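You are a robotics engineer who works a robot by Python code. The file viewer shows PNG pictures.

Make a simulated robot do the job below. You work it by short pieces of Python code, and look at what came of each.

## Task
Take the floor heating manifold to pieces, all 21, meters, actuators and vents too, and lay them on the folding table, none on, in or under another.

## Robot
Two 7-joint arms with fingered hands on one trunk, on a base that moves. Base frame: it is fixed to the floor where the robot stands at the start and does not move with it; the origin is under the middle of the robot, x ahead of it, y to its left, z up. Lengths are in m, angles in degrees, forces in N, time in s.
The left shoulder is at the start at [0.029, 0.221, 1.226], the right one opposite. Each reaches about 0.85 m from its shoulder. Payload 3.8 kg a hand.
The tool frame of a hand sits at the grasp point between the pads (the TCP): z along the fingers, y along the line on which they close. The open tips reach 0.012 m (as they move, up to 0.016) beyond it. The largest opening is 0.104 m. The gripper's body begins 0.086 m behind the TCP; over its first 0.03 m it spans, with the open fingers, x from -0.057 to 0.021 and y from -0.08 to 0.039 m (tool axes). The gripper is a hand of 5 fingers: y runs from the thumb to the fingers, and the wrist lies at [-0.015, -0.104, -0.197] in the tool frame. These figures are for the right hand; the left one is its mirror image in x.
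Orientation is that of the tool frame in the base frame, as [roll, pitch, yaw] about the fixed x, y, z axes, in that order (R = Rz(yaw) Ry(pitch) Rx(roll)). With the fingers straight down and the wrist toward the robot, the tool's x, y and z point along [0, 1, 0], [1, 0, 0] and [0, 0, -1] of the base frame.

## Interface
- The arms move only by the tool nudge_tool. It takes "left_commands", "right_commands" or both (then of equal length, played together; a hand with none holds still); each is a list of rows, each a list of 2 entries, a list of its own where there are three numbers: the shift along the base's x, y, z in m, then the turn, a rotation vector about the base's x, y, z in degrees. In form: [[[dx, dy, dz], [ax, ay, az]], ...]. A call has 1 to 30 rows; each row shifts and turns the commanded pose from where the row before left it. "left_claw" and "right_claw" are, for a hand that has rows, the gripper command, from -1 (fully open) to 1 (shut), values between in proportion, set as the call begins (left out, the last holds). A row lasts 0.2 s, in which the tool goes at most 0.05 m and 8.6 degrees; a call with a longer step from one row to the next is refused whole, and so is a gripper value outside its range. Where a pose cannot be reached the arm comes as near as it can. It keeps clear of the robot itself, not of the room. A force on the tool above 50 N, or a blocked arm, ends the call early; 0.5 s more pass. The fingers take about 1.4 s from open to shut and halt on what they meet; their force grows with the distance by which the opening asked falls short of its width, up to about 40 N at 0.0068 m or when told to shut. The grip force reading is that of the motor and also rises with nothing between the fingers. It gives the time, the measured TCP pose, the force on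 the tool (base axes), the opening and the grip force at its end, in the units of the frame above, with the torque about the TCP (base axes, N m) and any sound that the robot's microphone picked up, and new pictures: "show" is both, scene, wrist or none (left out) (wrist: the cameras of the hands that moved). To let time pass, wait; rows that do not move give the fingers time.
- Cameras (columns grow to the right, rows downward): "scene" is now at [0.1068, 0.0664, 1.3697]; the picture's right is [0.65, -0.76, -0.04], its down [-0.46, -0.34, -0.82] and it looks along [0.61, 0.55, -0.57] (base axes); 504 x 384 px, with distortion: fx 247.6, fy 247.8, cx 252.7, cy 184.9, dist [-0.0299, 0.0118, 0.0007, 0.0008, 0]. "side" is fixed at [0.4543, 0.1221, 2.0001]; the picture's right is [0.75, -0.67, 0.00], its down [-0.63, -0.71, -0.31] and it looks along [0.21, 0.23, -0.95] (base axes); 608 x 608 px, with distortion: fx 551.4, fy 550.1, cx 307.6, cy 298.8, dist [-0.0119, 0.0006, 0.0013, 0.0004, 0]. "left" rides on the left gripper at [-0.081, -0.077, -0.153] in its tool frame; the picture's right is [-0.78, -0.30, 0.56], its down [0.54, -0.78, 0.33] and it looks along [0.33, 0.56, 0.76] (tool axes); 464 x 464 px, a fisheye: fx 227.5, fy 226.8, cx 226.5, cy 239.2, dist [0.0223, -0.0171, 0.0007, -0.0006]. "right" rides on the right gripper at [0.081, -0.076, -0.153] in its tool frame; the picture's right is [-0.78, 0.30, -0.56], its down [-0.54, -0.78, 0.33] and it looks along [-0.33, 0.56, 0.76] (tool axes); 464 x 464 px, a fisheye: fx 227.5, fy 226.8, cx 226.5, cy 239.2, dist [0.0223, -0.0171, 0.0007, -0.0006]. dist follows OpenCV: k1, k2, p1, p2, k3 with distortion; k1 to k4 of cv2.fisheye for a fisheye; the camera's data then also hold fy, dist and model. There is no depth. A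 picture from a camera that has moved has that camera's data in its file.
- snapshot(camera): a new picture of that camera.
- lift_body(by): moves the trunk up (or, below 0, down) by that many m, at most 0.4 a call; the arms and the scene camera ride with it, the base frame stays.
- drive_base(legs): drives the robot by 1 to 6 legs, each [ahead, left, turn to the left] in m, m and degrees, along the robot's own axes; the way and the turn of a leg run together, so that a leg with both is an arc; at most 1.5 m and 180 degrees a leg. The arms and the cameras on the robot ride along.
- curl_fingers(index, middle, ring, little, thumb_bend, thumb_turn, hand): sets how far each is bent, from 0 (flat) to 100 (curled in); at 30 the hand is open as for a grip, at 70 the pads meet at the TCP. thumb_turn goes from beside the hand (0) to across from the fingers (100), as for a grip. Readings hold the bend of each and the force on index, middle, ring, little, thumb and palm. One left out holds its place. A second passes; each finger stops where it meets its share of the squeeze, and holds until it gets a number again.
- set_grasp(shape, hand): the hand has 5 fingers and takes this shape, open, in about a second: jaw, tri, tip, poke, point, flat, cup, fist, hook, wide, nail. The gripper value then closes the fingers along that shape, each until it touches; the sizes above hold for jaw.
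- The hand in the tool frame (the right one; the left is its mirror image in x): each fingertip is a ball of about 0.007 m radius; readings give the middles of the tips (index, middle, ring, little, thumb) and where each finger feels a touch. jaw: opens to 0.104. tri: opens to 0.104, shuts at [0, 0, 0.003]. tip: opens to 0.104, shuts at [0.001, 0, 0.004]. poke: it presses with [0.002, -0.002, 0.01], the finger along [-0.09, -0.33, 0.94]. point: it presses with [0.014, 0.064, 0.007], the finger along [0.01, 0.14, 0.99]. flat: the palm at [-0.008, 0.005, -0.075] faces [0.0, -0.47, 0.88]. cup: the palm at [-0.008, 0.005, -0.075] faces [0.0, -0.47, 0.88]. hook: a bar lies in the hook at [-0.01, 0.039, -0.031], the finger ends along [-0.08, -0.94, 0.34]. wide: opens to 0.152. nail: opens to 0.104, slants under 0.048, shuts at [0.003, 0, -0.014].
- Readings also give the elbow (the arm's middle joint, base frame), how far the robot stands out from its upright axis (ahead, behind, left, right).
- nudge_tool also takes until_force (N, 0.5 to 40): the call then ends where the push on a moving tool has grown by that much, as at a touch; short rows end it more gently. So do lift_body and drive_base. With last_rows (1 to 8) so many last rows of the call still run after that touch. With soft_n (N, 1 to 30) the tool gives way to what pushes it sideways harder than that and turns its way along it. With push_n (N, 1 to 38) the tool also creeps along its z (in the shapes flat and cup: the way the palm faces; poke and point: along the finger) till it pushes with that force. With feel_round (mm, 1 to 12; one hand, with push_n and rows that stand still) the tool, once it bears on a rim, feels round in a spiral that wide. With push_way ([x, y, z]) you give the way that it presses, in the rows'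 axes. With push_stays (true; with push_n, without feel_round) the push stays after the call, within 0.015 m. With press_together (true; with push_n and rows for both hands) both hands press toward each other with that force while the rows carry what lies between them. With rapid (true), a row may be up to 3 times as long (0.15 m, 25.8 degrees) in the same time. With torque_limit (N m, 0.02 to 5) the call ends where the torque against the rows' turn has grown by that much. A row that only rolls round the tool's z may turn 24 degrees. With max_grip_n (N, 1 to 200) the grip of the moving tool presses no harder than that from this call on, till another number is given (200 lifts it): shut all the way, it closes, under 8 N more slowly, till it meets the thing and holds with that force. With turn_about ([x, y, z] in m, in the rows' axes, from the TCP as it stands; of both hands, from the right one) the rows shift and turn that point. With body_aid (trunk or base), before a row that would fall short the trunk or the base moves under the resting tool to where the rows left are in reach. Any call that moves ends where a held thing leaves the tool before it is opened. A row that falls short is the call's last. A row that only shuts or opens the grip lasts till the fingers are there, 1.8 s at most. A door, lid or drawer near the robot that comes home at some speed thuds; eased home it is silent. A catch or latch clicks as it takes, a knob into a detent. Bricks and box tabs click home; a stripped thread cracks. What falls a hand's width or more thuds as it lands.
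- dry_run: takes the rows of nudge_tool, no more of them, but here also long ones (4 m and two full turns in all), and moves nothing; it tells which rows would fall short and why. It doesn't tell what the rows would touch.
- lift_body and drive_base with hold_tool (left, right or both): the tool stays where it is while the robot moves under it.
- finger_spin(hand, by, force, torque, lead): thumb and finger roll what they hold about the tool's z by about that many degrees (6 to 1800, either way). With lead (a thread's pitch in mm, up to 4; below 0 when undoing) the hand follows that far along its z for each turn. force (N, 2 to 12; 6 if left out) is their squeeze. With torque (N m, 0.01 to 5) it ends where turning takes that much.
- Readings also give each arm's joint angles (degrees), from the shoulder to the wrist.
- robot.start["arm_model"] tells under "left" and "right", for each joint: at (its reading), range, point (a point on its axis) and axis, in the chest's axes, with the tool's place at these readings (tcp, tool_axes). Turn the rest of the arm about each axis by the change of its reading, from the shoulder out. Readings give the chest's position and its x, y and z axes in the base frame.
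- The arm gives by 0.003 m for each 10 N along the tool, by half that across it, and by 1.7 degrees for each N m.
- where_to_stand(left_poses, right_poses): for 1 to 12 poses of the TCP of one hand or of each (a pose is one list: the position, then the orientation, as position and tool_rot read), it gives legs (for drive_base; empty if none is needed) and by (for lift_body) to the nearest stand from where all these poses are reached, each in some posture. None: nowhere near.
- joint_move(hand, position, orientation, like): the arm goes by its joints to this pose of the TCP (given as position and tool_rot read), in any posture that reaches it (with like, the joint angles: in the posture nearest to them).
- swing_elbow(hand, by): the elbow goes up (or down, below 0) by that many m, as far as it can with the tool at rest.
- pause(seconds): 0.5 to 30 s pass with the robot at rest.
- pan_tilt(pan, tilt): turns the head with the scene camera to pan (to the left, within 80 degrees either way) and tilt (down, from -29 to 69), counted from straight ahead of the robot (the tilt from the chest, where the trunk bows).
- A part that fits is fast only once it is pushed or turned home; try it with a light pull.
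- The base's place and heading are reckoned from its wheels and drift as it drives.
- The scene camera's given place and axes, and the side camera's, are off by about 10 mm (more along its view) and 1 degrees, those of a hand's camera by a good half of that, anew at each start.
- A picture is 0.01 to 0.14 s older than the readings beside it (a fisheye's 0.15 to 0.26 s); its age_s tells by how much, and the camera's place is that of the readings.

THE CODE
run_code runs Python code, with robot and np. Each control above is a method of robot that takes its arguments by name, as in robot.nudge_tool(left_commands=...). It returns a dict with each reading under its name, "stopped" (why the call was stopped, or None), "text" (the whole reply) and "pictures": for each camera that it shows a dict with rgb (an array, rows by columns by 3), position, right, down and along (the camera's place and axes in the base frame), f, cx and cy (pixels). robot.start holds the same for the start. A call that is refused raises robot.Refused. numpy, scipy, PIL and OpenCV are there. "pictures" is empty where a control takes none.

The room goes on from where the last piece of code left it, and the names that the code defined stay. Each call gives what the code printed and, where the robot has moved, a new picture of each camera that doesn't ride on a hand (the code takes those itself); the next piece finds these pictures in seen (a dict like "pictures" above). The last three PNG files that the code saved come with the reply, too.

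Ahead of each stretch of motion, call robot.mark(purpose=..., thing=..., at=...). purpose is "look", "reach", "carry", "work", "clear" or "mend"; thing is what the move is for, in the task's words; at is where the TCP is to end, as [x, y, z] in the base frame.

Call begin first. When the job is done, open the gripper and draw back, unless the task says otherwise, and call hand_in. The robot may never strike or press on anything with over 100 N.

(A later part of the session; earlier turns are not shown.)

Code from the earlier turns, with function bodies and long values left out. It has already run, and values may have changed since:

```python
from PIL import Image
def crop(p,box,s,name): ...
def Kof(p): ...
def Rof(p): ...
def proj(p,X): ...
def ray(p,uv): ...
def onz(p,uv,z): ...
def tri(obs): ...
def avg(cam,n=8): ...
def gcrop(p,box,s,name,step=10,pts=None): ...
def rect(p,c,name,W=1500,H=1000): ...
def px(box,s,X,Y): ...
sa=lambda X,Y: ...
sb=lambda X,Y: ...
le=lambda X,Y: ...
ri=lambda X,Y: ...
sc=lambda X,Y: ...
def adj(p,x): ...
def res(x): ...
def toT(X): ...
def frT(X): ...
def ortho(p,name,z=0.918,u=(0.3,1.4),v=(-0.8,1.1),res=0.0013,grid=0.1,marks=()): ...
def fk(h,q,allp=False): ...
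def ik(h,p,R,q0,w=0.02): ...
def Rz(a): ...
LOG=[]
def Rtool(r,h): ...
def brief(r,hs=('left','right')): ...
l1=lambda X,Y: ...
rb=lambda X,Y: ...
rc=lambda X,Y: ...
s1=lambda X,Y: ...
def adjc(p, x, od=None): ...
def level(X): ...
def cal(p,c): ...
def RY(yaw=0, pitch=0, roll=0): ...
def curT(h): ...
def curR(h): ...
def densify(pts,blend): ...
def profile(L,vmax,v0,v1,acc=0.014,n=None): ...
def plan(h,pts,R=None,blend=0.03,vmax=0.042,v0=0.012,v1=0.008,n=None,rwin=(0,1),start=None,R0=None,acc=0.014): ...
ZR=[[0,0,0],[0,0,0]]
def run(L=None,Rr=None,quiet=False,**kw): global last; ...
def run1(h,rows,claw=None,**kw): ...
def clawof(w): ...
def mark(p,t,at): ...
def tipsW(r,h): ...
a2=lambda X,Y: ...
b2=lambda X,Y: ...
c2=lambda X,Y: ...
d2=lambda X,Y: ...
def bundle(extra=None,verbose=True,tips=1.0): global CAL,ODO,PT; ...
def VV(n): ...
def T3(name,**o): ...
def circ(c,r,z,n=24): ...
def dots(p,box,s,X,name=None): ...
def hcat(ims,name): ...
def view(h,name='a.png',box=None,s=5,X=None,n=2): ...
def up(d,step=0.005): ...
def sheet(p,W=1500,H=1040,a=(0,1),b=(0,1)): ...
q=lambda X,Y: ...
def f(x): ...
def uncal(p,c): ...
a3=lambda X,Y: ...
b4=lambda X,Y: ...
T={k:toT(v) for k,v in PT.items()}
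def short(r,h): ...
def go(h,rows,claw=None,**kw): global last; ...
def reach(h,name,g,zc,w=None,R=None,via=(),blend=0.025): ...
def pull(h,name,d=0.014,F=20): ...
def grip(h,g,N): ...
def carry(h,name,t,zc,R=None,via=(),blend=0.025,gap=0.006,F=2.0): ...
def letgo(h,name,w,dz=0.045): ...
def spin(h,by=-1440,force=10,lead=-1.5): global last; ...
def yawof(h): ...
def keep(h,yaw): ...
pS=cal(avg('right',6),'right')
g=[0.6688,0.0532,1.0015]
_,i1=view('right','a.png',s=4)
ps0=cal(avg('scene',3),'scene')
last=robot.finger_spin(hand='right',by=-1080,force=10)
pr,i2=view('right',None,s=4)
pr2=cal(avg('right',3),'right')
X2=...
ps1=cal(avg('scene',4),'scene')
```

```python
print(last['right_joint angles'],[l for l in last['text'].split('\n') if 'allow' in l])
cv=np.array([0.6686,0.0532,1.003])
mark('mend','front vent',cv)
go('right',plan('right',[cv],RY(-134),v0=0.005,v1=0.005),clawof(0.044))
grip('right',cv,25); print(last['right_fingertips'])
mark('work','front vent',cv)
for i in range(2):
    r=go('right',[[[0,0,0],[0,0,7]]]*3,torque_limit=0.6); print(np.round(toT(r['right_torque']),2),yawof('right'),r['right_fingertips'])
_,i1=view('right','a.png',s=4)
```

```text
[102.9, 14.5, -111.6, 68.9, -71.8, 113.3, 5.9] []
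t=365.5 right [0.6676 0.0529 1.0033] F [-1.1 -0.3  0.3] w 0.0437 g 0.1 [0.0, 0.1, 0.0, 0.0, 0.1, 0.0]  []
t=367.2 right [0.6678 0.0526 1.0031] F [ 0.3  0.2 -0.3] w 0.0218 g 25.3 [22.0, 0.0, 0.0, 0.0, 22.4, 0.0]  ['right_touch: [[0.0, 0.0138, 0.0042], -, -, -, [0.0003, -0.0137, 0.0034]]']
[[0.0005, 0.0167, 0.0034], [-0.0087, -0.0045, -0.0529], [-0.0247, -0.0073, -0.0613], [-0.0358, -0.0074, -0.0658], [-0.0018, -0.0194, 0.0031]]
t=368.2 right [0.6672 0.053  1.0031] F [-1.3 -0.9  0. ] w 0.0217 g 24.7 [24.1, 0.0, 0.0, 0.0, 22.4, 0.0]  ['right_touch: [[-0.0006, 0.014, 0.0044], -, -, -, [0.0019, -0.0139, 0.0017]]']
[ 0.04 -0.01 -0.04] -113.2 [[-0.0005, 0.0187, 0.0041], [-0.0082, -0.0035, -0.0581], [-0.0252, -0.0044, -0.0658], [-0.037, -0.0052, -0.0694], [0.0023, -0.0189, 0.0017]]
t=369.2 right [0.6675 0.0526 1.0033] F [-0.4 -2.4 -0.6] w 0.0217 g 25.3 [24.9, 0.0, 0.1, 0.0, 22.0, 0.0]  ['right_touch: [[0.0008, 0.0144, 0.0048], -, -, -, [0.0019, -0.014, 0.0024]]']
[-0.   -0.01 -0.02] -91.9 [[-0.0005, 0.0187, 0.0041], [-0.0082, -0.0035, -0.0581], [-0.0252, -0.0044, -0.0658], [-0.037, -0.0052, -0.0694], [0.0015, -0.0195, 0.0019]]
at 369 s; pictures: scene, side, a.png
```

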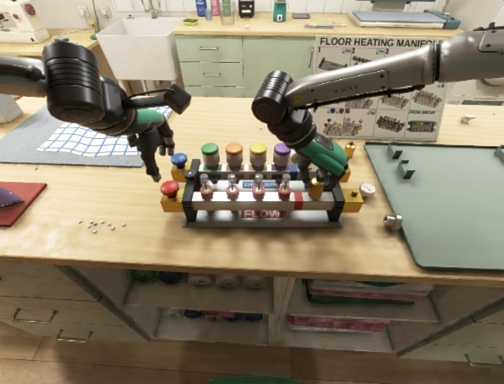

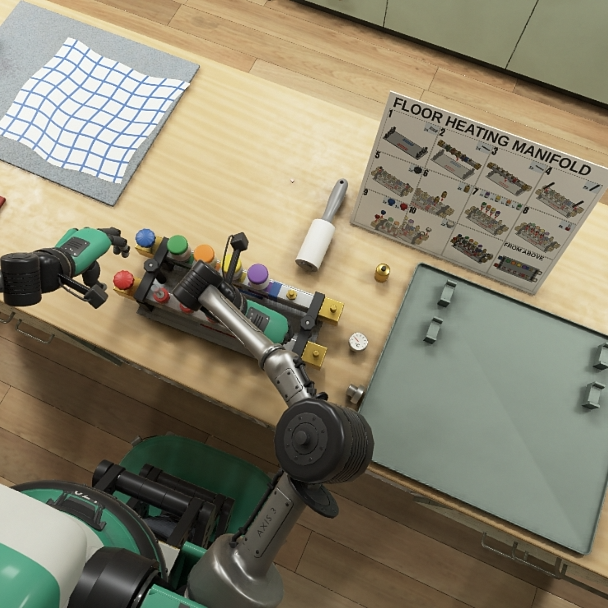

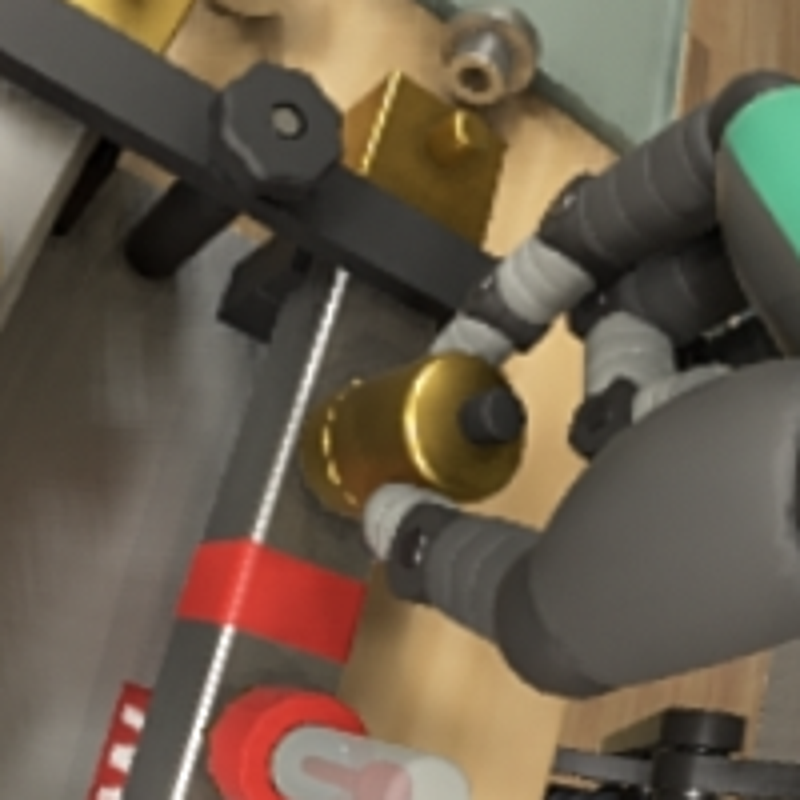

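```python
def rolls(a,mx=22):
    n=max(2,int(np.ceil(abs(a)/mx+0.6))); w=np.ones(n); w[0]=w[-1]=0.7
    while np.max(w/w.sum()*abs(a))>23.5: n+=1; w=np.ones(n); w[0]=w[-1]=0.7
    return [[[0,0,0],[0,0,float(a*x/w.sum())]] for x in w]
def qgo(h,rows,claw=None,**kw):
    global last
    if claw is not None: kw[h+'_claw']=float(claw)
    kw[h+'_commands']=rows
    last=robot.nudge_tool(**kw); LOG.append(last); return last
def st(h,tag=''):
    r=last; print(tag,'t=%.1f'%r['t'],curT(h),'yaw %.0f'%yawof(h),'F',np.round(toT(r[h+'_ft_force']),1),'Mz %.2f'%r[h+'_torque'][2],'w %.4f'%r[h+'_gripper_width'],r[h+'_finger forces'],(r['stopped'] or '')[:90],[l for l in r['text'].split('\n') if l.startswith('heard')])
def stroke(h,a,wopen,N=10,shift=None,mid=0):
    y0=yawof(h)
    rows=[ZR]+rolls(-a)+([[frT(shift).tolist(),[0,0,0]]] if shift is not None else [])
    qgo(h,rows,clawof(wopen)); assert not last['stopped'],last['stopped']
    qgo(h,[ZR]+rolls(a),1,max_grip_n=N); st(h); assert not last['stopped'],last['stopped']
qgo('right',rolls(112),max_grip_n=10); st('right')
for i in range(2): stroke('right',110,0.036,10,[0,0,0.0012])
pr2=cal(avg('right',3),'right'); pl1=cal(avg('left',3),'left')
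hcat([dots(q,(125,195,275,340),5.3,X2) for q in (pr,pr2)],'a.png')
```

```text
t=370.9 [0.6696 0.0535 1.0028] yaw 20 F [ 2.1 -2.7  2.1] Mz -0.03 w 0.0228 [9.1, 0.0, 0.0, 0.1, 8.9, 0.1]  []
 t=377.1 [0.6684 0.0543 1.0048] yaw 20 F [ 0.8 -2.2  0.3] Mz -0.02 w 0.0233 [8.3, 0.0, 0.1, 0.1, 9.0, 0.0]  []
 t=382.4 [0.6697 0.0527 1.0064] yaw 20 F [ 0.4 -2.1  0.3] Mz -0.04 w 0.0233 [9.5, 0.0, 0.1, 0.0, 9.8, 0.1]  []
at 382 s; pictures: scene, side, a.png
```

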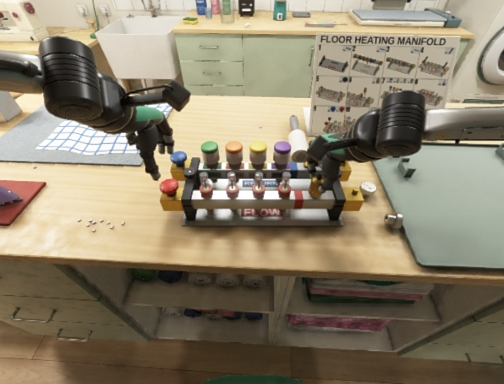

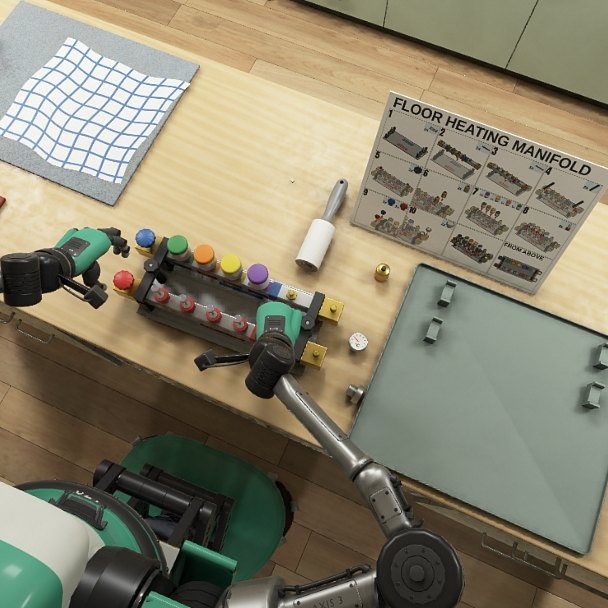

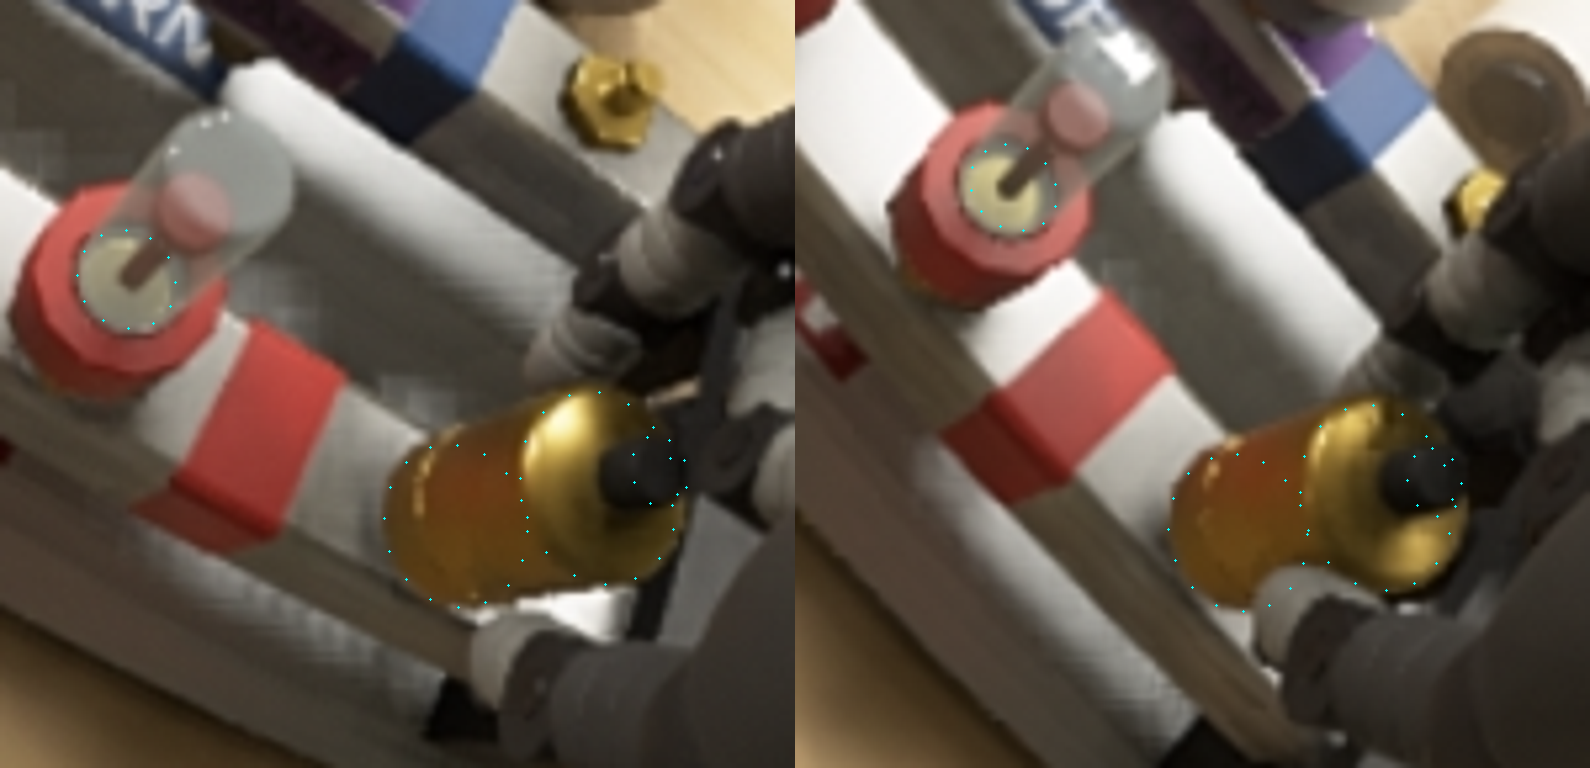

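```python
def trylift(h,d=0.006,F=3.5):
    z0=curT(h)[2]
    qgo(h,up(d,0.002),until_force=F); st(h,'lift'); return not last['stopped']
stroke('right',110,0.036,10,[0,-0.001,0.001])
for i in range(5): stroke('right',110,0.036,10)
pr3=cal(avg('right',3),'right')
hcat([dots(q,(125,195,275,340),5.3,X2) for q in (pr2,pr3)],'a.png')
```

```text
t=387.7 [0.6697 0.0522 1.0067] yaw 20 F [ 1.6 -1.5 -0.5] Mz -0.07 w 0.0246 [9.4, 0.0, 0.0, 0.1, 8.0, 0.1]  []
 t=392.7 [0.6702 0.0535 1.0079] yaw 20 F [ 0.2 -1.7  1.9] Mz 0.00 w 0.0234 [8.3, 0.0, 0.1, 0.0, 9.0, 0.0]  []
 t=398.1 [0.6696 0.0533 1.0086] yaw 20 F [ 2.1 -1.6  0. ] Mz -0.01 w 0.0213 [10.4, 0.1, 0.1, 0.0, 9.1, 0.0]  []
 t=403.4 [0.6687 0.0527 1.008 ] yaw 20 F [ 0.1 -1.5  3. ] Mz -0.01 w 0.0243 [8.8, 0.1, 0.0, 0.0, 9.1, 0.1]  []
 t=408.8 [0.6685 0.0534 1.0075] yaw 20 F [ 1.6 -1.   0.2] Mz -0.01 w 0.0250 [10.2, 0.1, 0.1, 0.1, 8.5, 0.0]  []
 t=414.1 [0.6685 0.0525 1.008 ] yaw 20 F [-0.5 -2.3 -0.2] Mz -0.06 w 0.0229 [8.8, 0.0, 0.0, 0.1, 10.2, 0.0]  []
at 414 s; pictures: scene, side, a.png
```

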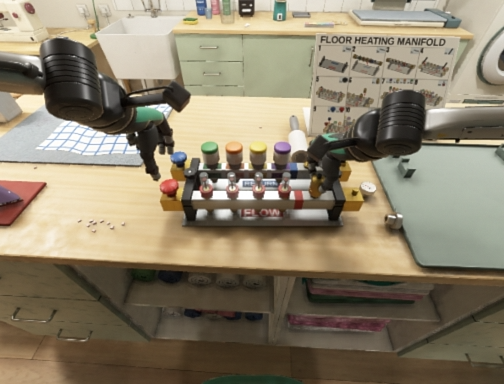

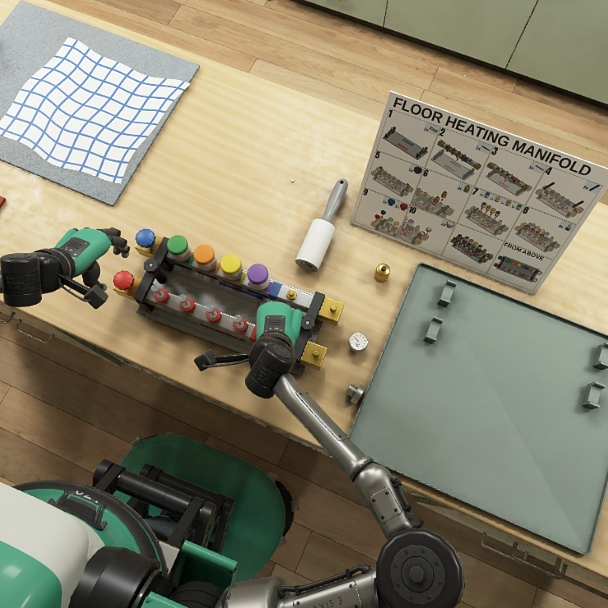

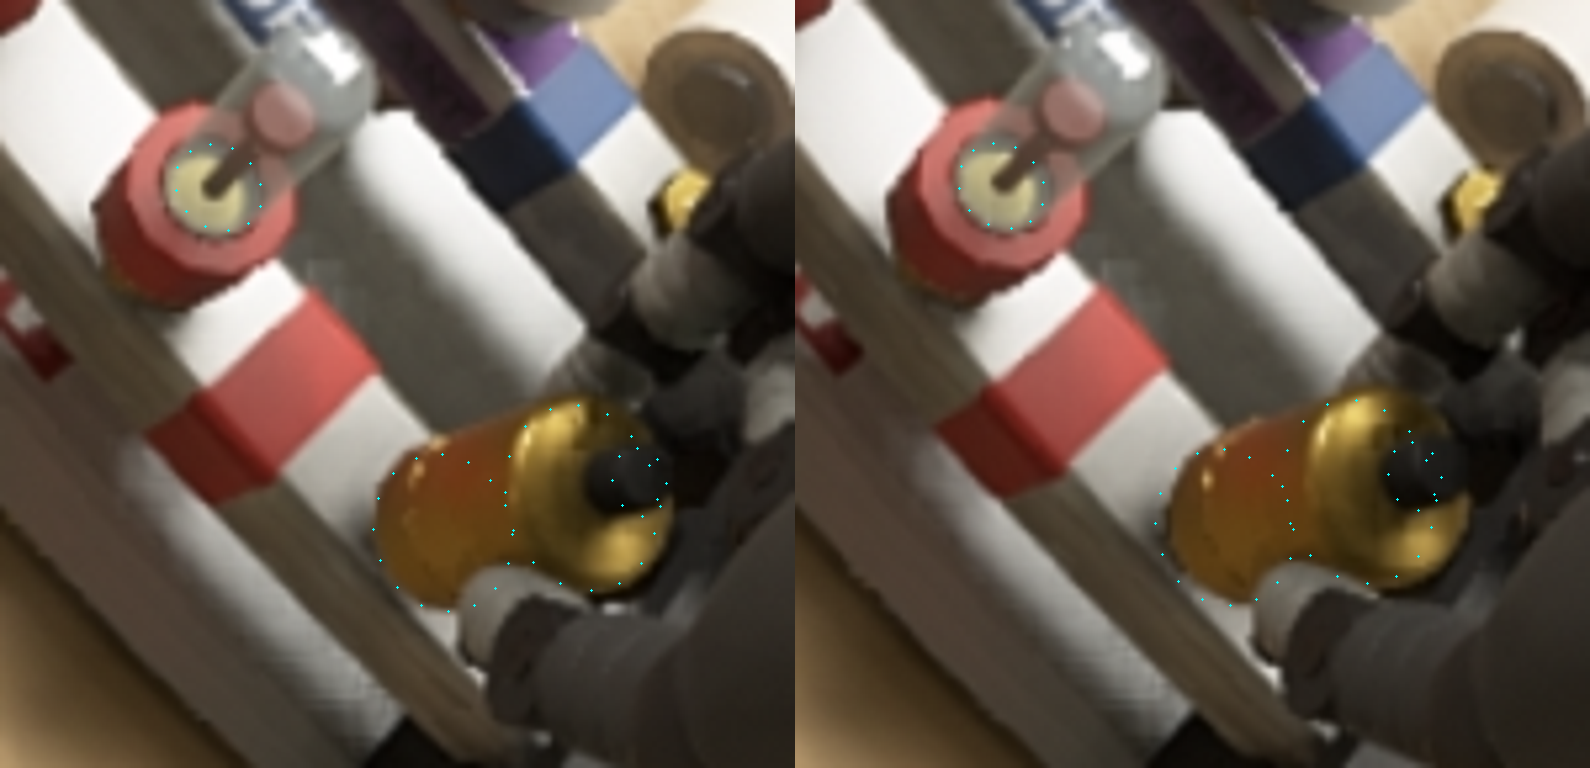

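```python
print(len(LOG)); brief(last)
pr4=cal(avg('right',3),'right'); print(toT(pr4['position']),toT(pr3['position']))
dots(pr4,(0,0,464,464),2,None,'a.png')
```

```text
63
t=414.1 stopped=None
 left T=[0.664  0.3647 1.0661] rot=[ 0.  -0.   0.2] F=[-0.1 -0.7  0.2] M=[ 0.02 -0.02  0.01] w=0.0575 g=0.1 ff=[0.0, 0.0, 0.0, 0.0, 0.0, 0.0]
 right T=[0.6685 0.0525 1.008 ] rot=[-0.6 -0.2 19.8] F=[-0.5 -2.3 -0.2] M=[-0.04 -0.   -0.06] w=0.0229 g=10.2 ff=[8.8, 0.0, 0.0, 0.1, 10.2, 0.0]
 * right_touch: [[-0.0005, 0.0154, 0.0046], -, -, -, [-0.0002, -0.0143, 0.0036]]
 * right joints allow a turn about the tool's z of: [320.0, -20.0]
[0.5776 0.1074 1.1498] [0.5776 0.1074 1.1498]
at 414 s; pictures: a.png
```

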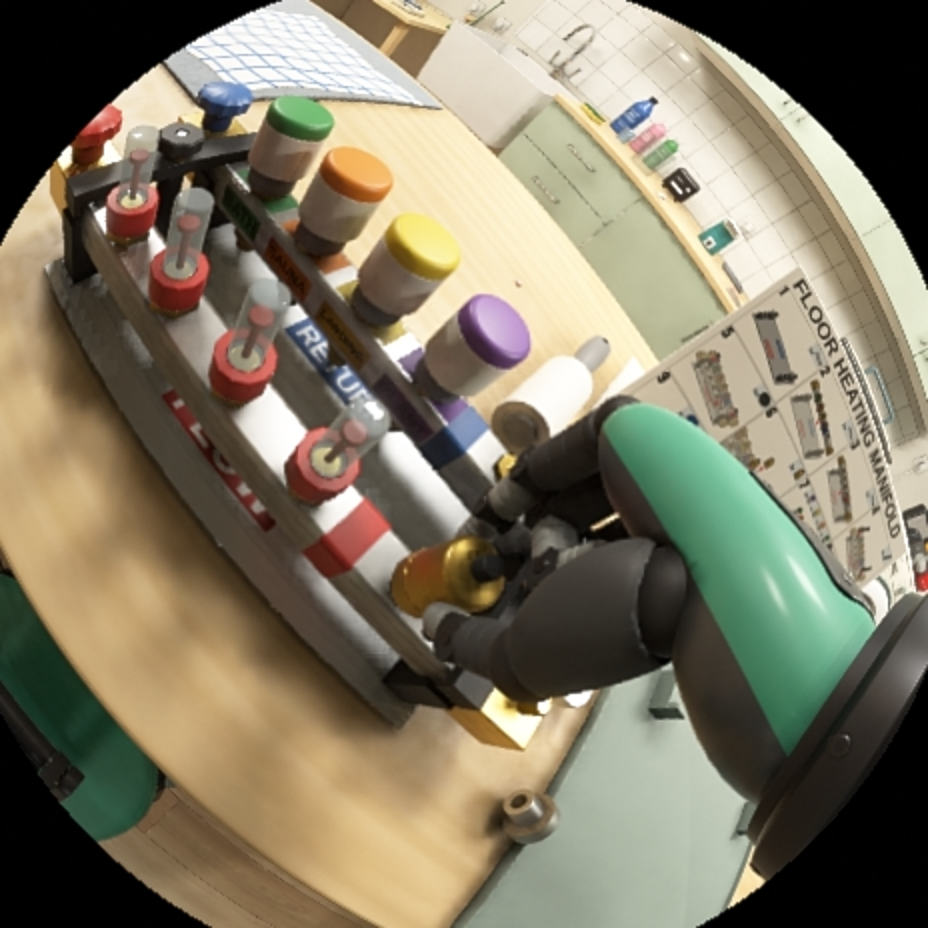

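```python
mark('work','front vent',[0.6686,0.0528,1.015])
for i in range(3): stroke('right',110,0.036,10)
pr4=cal(avg('right',3),'right')
free=trylift('right',0.008); print(free)
pr5=cal(avg('right',3),'right')
hcat([dots(q,(125,195,275,340),5.3,X2) for q in (pr4,pr5)],'a.png')
```

```text
t=419.6 [0.668  0.052  1.0066] yaw 20 F [-0.8 -3.9  0.1] Mz -0.03 w 0.0243 [8.4, 0.0, 0.0, 0.0, 9.9, 0.1]  []
 t=424.6 [0.669  0.0518 1.0074] yaw 20 F [ 0.4 -1.7 -0.1] Mz -0.06 w 0.0237 [9.1, 0.0, 0.0, 0.1, 9.3, 0.0]  []
 t=429.7 [0.6694 0.0525 1.0072] yaw 20 F [ 1.1 -1.3  0.6] Mz -0.01 w 0.0230 [9.4, 0.0, 0.0, 0.0, 8.6, 0.0]  []
lift t=430.8 [0.6697 0.0525 1.0073] yaw 20 F [ 0.1 -0.6  0.7] Mz -0.03 w 0.0225 [9.0, 0.0, 0.0, 0.1, 9.0, 0.0] stopped in row 3 (right hand): the force on the tool changed by as much as was asked; the  []
False
at 431 s; pictures: scene, side, a.png
```

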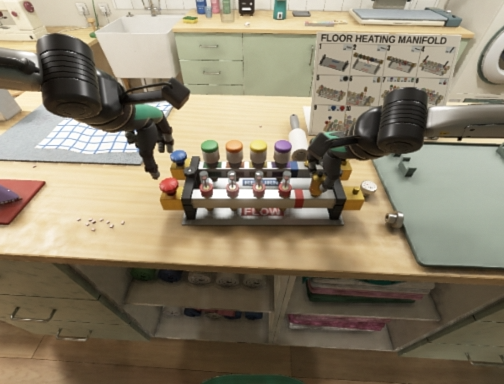

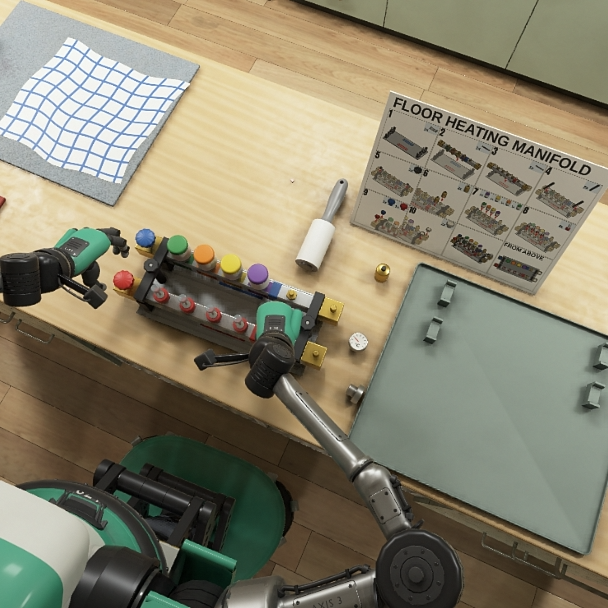

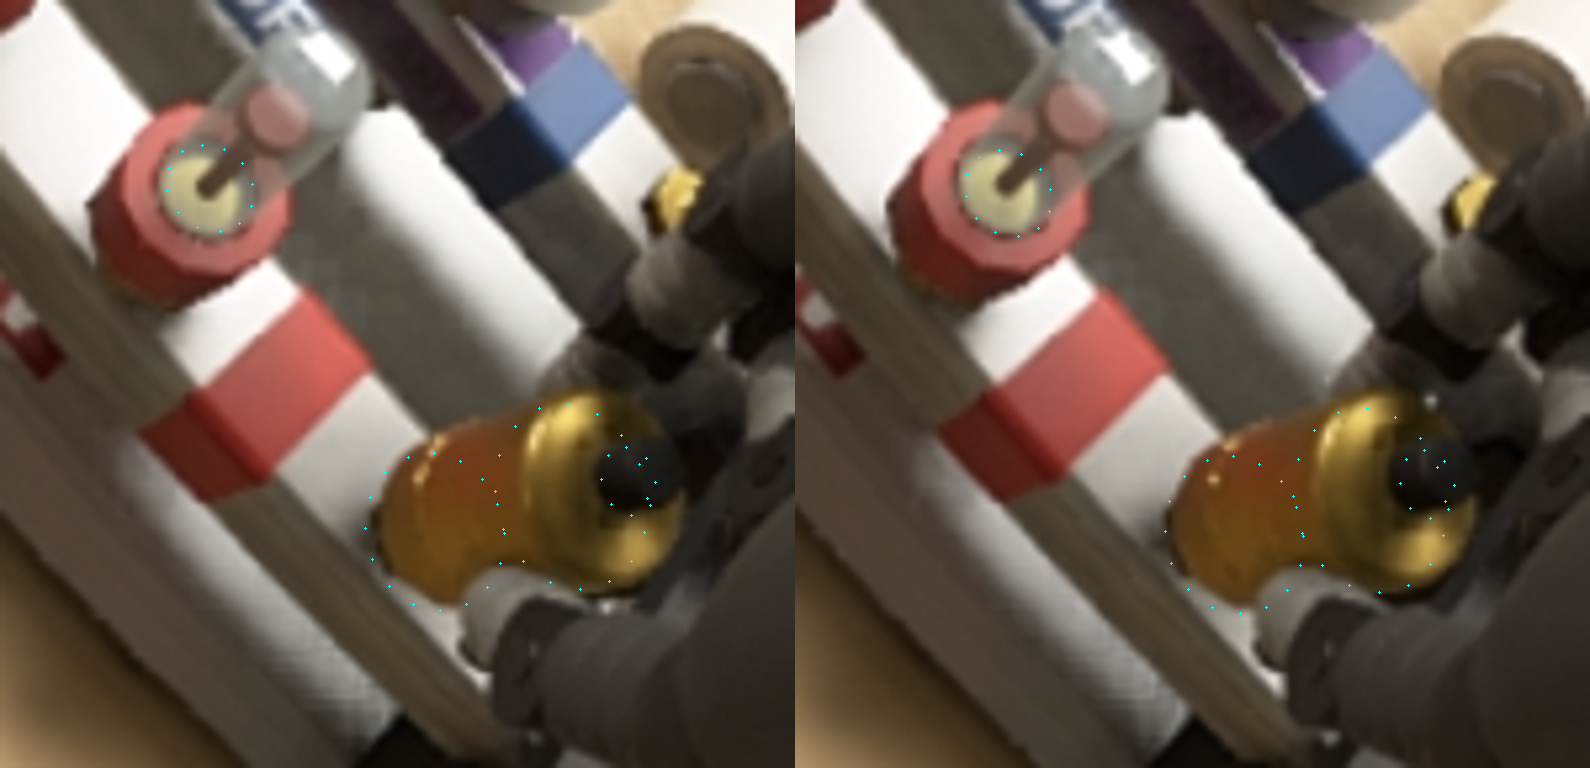

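```python
for i in range(3):
    stroke('right',110,0.036,10)
    free=trylift('right',0.008)
    if free: break
print(free,i)
pr6=cal(avg('right',3),'right')
hcat([dots(q,(125,195,275,340),5.3,X2) for q in (pr5,pr6)],'a.png')
```

```text
t=436.2 [0.6686 0.054  1.0092] yaw 20 F [ 0.6 -1.1  0.7] Mz 0.00 w 0.0217 [9.3, 0.0, 0.0, 0.0, 9.2, 0.0]  []
lift t=437.5 [0.6699 0.0525 1.0154] yaw 20 F [-0.4 -0.3 -1. ] Mz 0.02 w 0.0217 [9.0, 0.0, 0.0, 0.0, 9.3, 0.0]  []
True 0
at 438 s; pictures: scene, side, a.png
```

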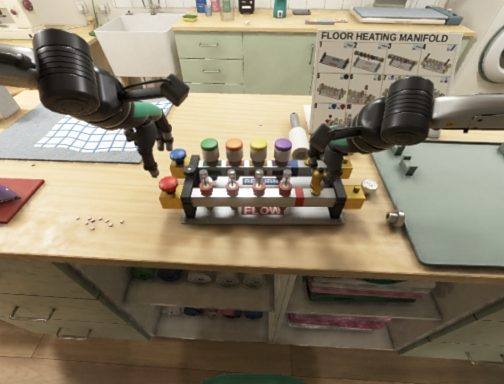

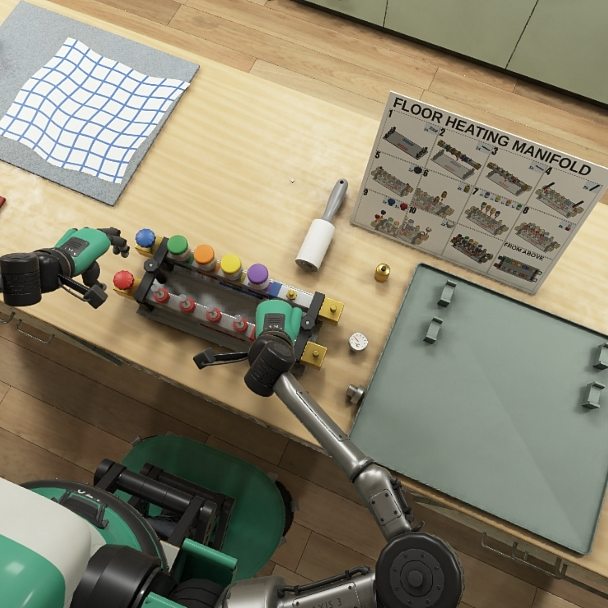

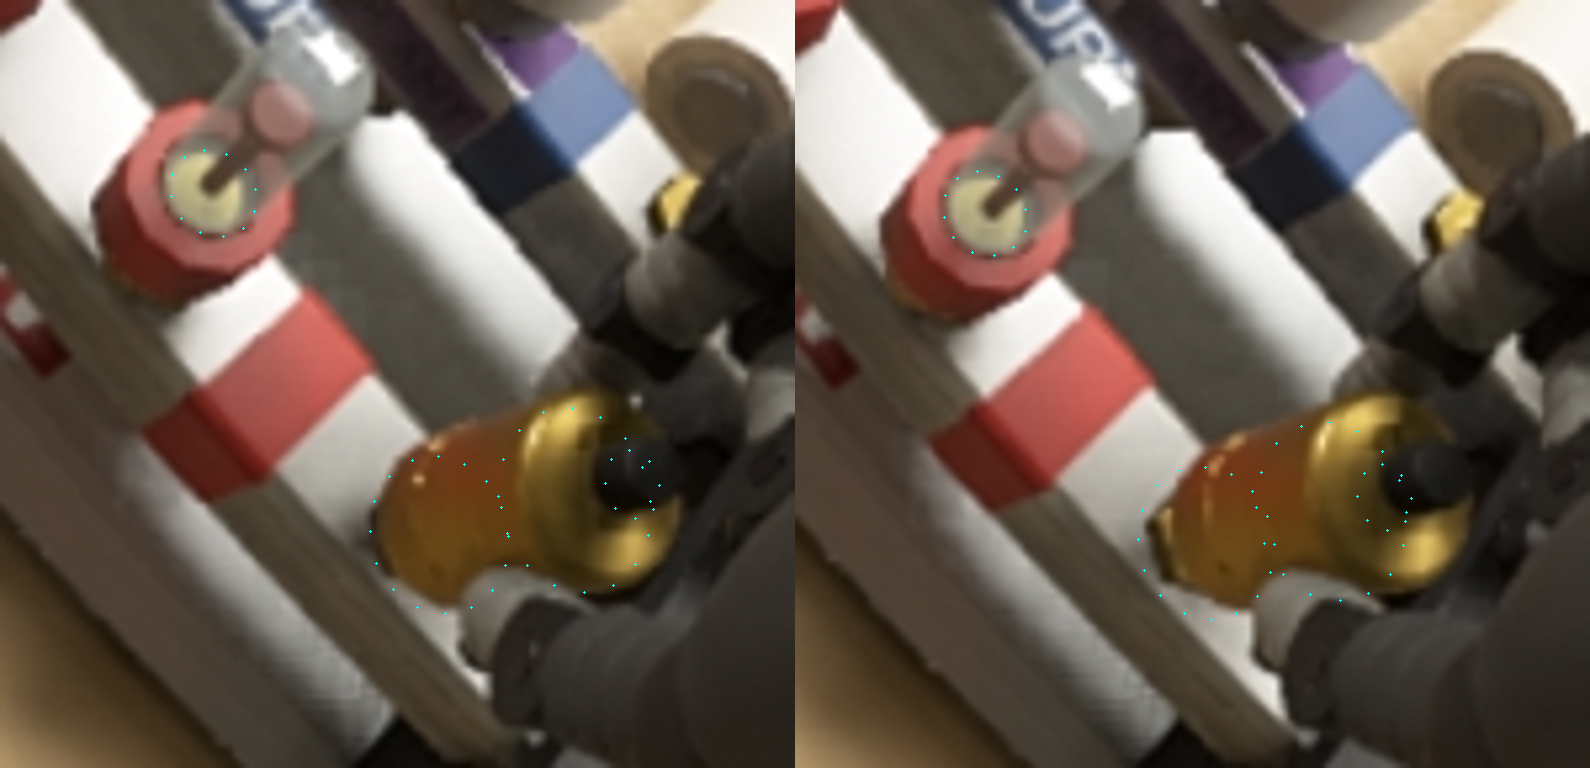

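```python
carry('right','front vent',[0.813,-0.097,0.931],1.045,R=keep('right',0),blend=[0.012,0.04])
letgo('right','front vent',0.044,0.05)
Xn=np.r_[circ(T['nutR'],0.014,0.995),circ(T['nutR'],0.014,0.985)]
Xl=np.r_[circ(T['nutL'],0.014,0.995),circ(T['nutL'],0.014,0.985)]
pn=cal(avg('right',3),'right')
hcat([dots(VV('right4'),(165,90,225,160),10,Xn),dots(pr4,(65,45,115,105),11,Xl)],'a.png')
dots(pn,(0,0,464,464),2.2,Xn,'b.png')
```

```text
t=440.2 right [ 0.8129 -0.095   0.9384] F [ 0.6 -1.1  0.9] w 0.0219 g 9.4 [9.2, 0.0, 0.0, 0.1, 9.6, 0.1]  ['right_touch: [[0.0007, 0.0133, 0.0039], -, -, -, [0.0007, -0.015, 0.0024]]']
t=441.1 right [ 0.8132 -0.0952  0.9385] F [0.5 1.  0.3] w 0.0223 g 9.9 [9.3, 0.0, 0.0, 0.0, 9.5, 0.1] stopped in row 2 (right hand): the force on the tool changed by as muc ['right_touch: [[0.0003, 0.0124, 0.0042], -, -, -, [0.0005, -0.0146, 0.0031]]']
t=443.6 right [ 0.8116 -0.0962  0.9873] F [-0.1 -0.3  0.2] w 0.0431 g 0.0 [0.0, 0.0, 0.0, 0.0, 0.1, 0.0]  []
at 444 s; pictures: scene, side, a.png, b.png
```

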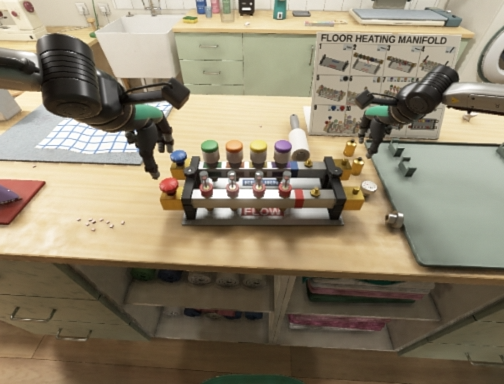

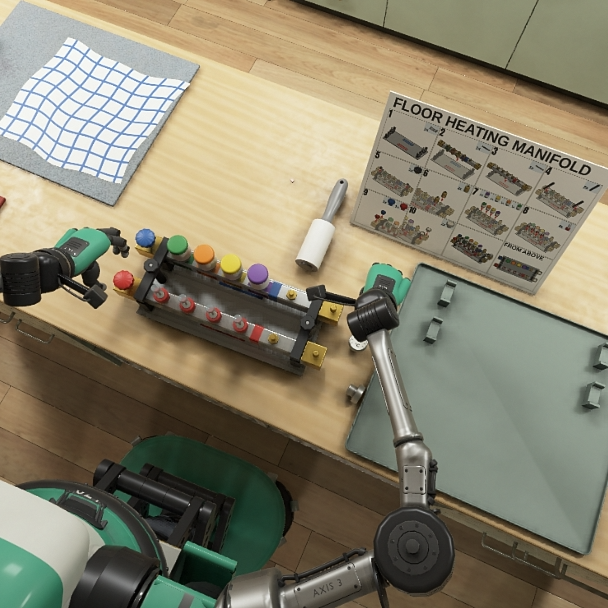

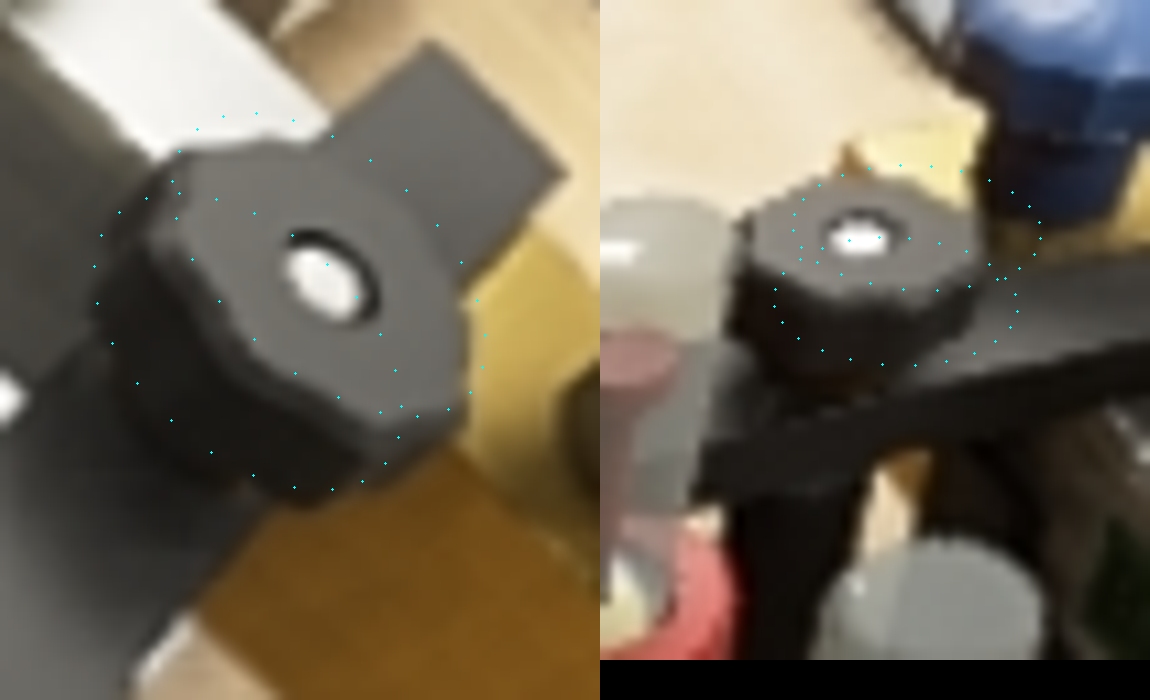

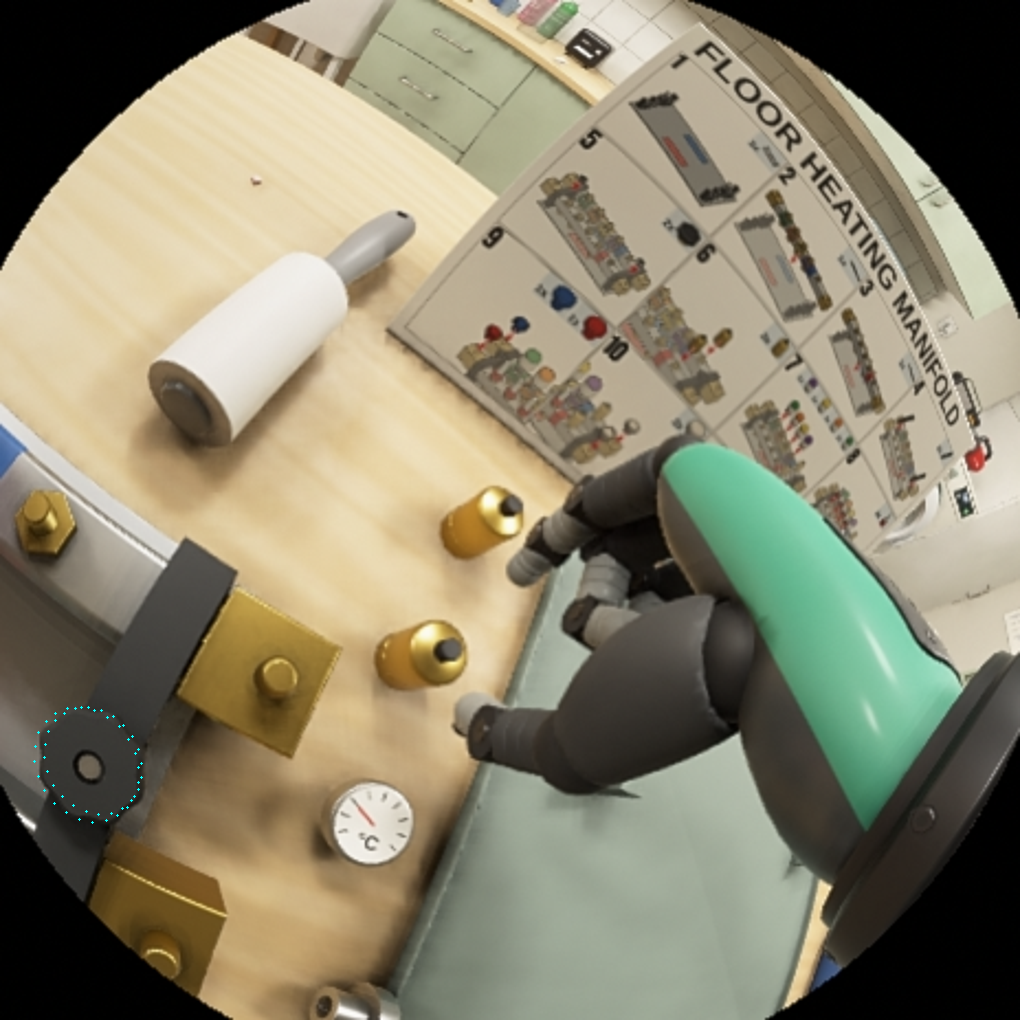

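```python
def setdown(h,zt,F=3.0):
    for i in range(3):
        d=curT(h)[2]-zt+0.006
        r=go(h,up(-d,0.0025),until_force=F)
        if curT(h)[2]<zt+0.0035 or toT(r[h+'_ft_force'])[2]>2.5: break
    return r
def carry(h,name,t,zc,R=None,via=(),blend=0.025,gap=0.005,F=3.0):
    c=curT(h); t=np.array(t,float); mark('carry',name,t)
    pts=([[c[0],c[1],zc]] if c[2]<zc-0.003 else [])+list(via)+[[t[0],t[1],zc],t+[0,0,gap]]
    r=go(h,plan(h,pts,RY() if R is None else R,blend=blend,v1=0.005,rwin=(0.1,0.8)))
    assert not r['stopped'] and r[h+'_finger forces'][4]>2
    return setdown(h,t[2],F)
g=np.array([0.7166,0.0012,0.9932])
mark('reach','right thumb nut',g)
c=curT('right')
rows=plan('right',[[c[0],c[1],1.025],[g[0],g[1],1.025],g],RY(-88),blend=0.025,v1=0.004,rwin=(0.05,0.85))
print(len(rows),robot.dry_run(right_commands=rows)['text'][:200])
go('right',rows,clawof(0.04))
grip('right',g,25); print(last['right_fingertips'])
_,i1=view('right','a.png',s=4)
```

```text
17 every row is in reach
right fingertips at the last pose, as now bent (base frame): [[0.651, 0.303, 0.99], [0.627, 0.328, 1.041], [0.612, 0.322, 1.05], [0.602, 0.318, 1.056], [0.622, 0.355, 0.991]]
t=447.3 right [0.7173 0.0017 0.9945] F [-0.4 -0.4 -0.3] w 0.0403 g 0.1 [0.1, 0.1, 0.0, 0.0, 0.0, 0.0]  []
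t=449.2 right [0.7176 0.0014 0.9943] F [ 4.2 -0.5  0.6] w 0.0223 g 24.0 [24.0, 0.0, 0.0, 0.0, 23.7, 0.0]  ['right_touch: [[-0.0009, 0.0153, 0.0037], -, -, -, [-0.0002, -0.0145, 0.0026]]']
[[0.0017, 0.0176, 0.0039], [-0.0096, -0.0045, -0.0557], [-0.025, -0.0059, -0.0642], [-0.0363, -0.0066, -0.0693], [0.0006, -0.0199, 0.0034]]
at 449 s; pictures: scene, side, a.png
```

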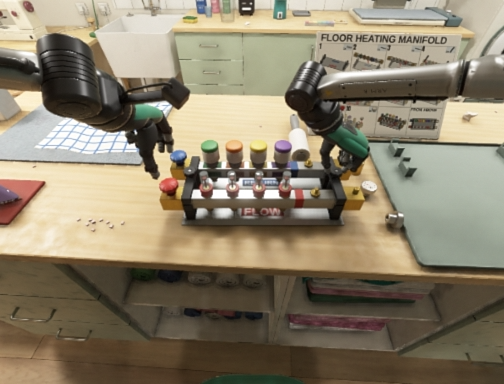

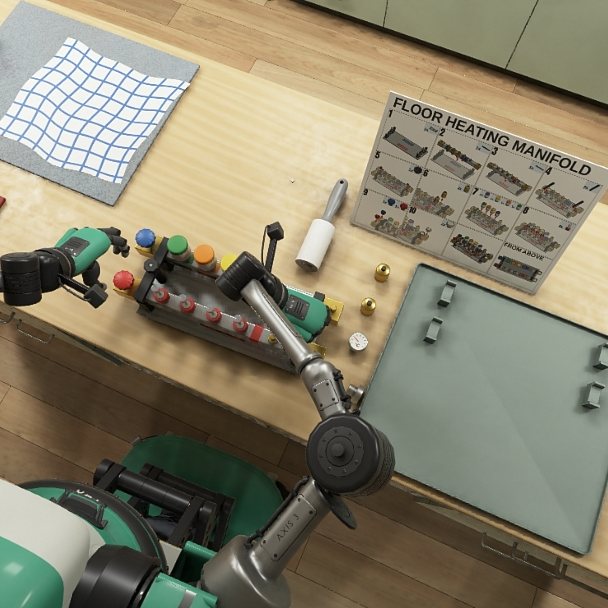

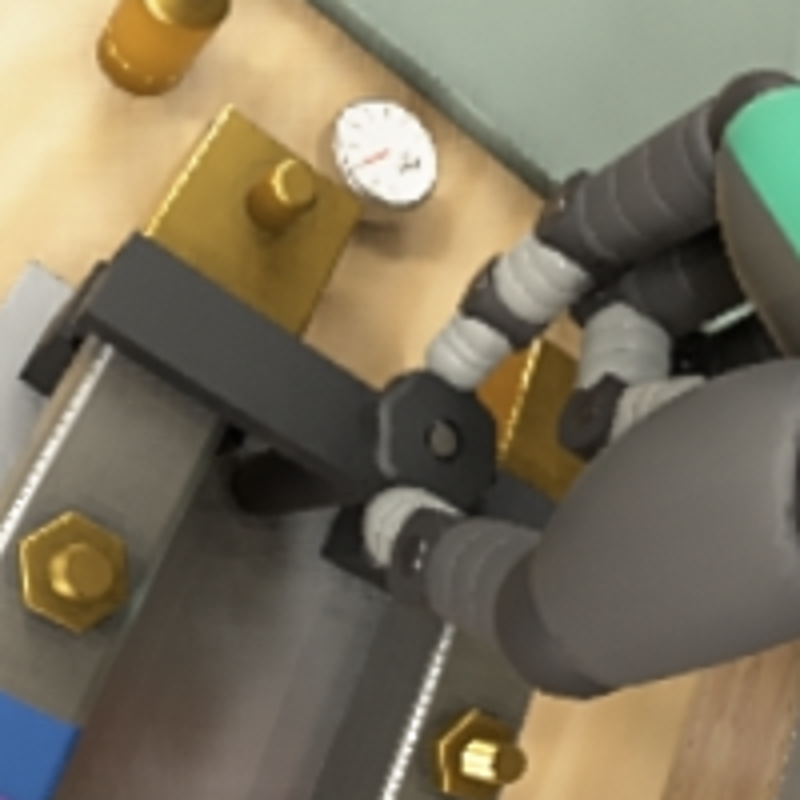

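```python
mark('work','right thumb nut',[0.7168,0.0015,1.003])
r=qgo('right',[[[0,0,0],[0,0,7]]]*4,torque_limit=0.7); st('right'); print(r['right_fingertips'])
_,i2=view('right',None,s=4)
if not r['stopped']:
    r=qgo('right',rolls(80),torque_limit=0.7); st('right'); print(r['right_fingertips'])
_,i3=view('right',None,s=4); hcat([i2,i3],'a.png')
```

```text
t=450.4 [0.7168 0.0005 0.9942] yaw -60 F [ 0.9 -0.9  1.2] Mz -0.03 w 0.0213 [22.6, 0.0, 0.0, 0.0, 21.8, 0.1]  []
[[0.0004, 0.0176, 0.0044], [-0.0086, -0.0029, -0.0593], [-0.0244, -0.004, -0.0649], [-0.0368, -0.0064, -0.0714], [0.0044, -0.0198, 0.0023]]
 t=451.8 [0.7164 0.0024 0.9951] yaw 20 F [ 0.8  1.1 -0.3] Mz -0.04 w 0.0213 [22.1, 0.0, 0.0, 0.1, 22.1, 0.0]  []
[[0.0008, 0.0181, 0.0045], [-0.0086, -0.0029, -0.0593], [-0.0244, -0.004, -0.0649], [-0.0368, -0.0064, -0.0714], [0.0012, -0.0194, 0.0033]]
at 452 s; pictures: scene, side, a.png
```

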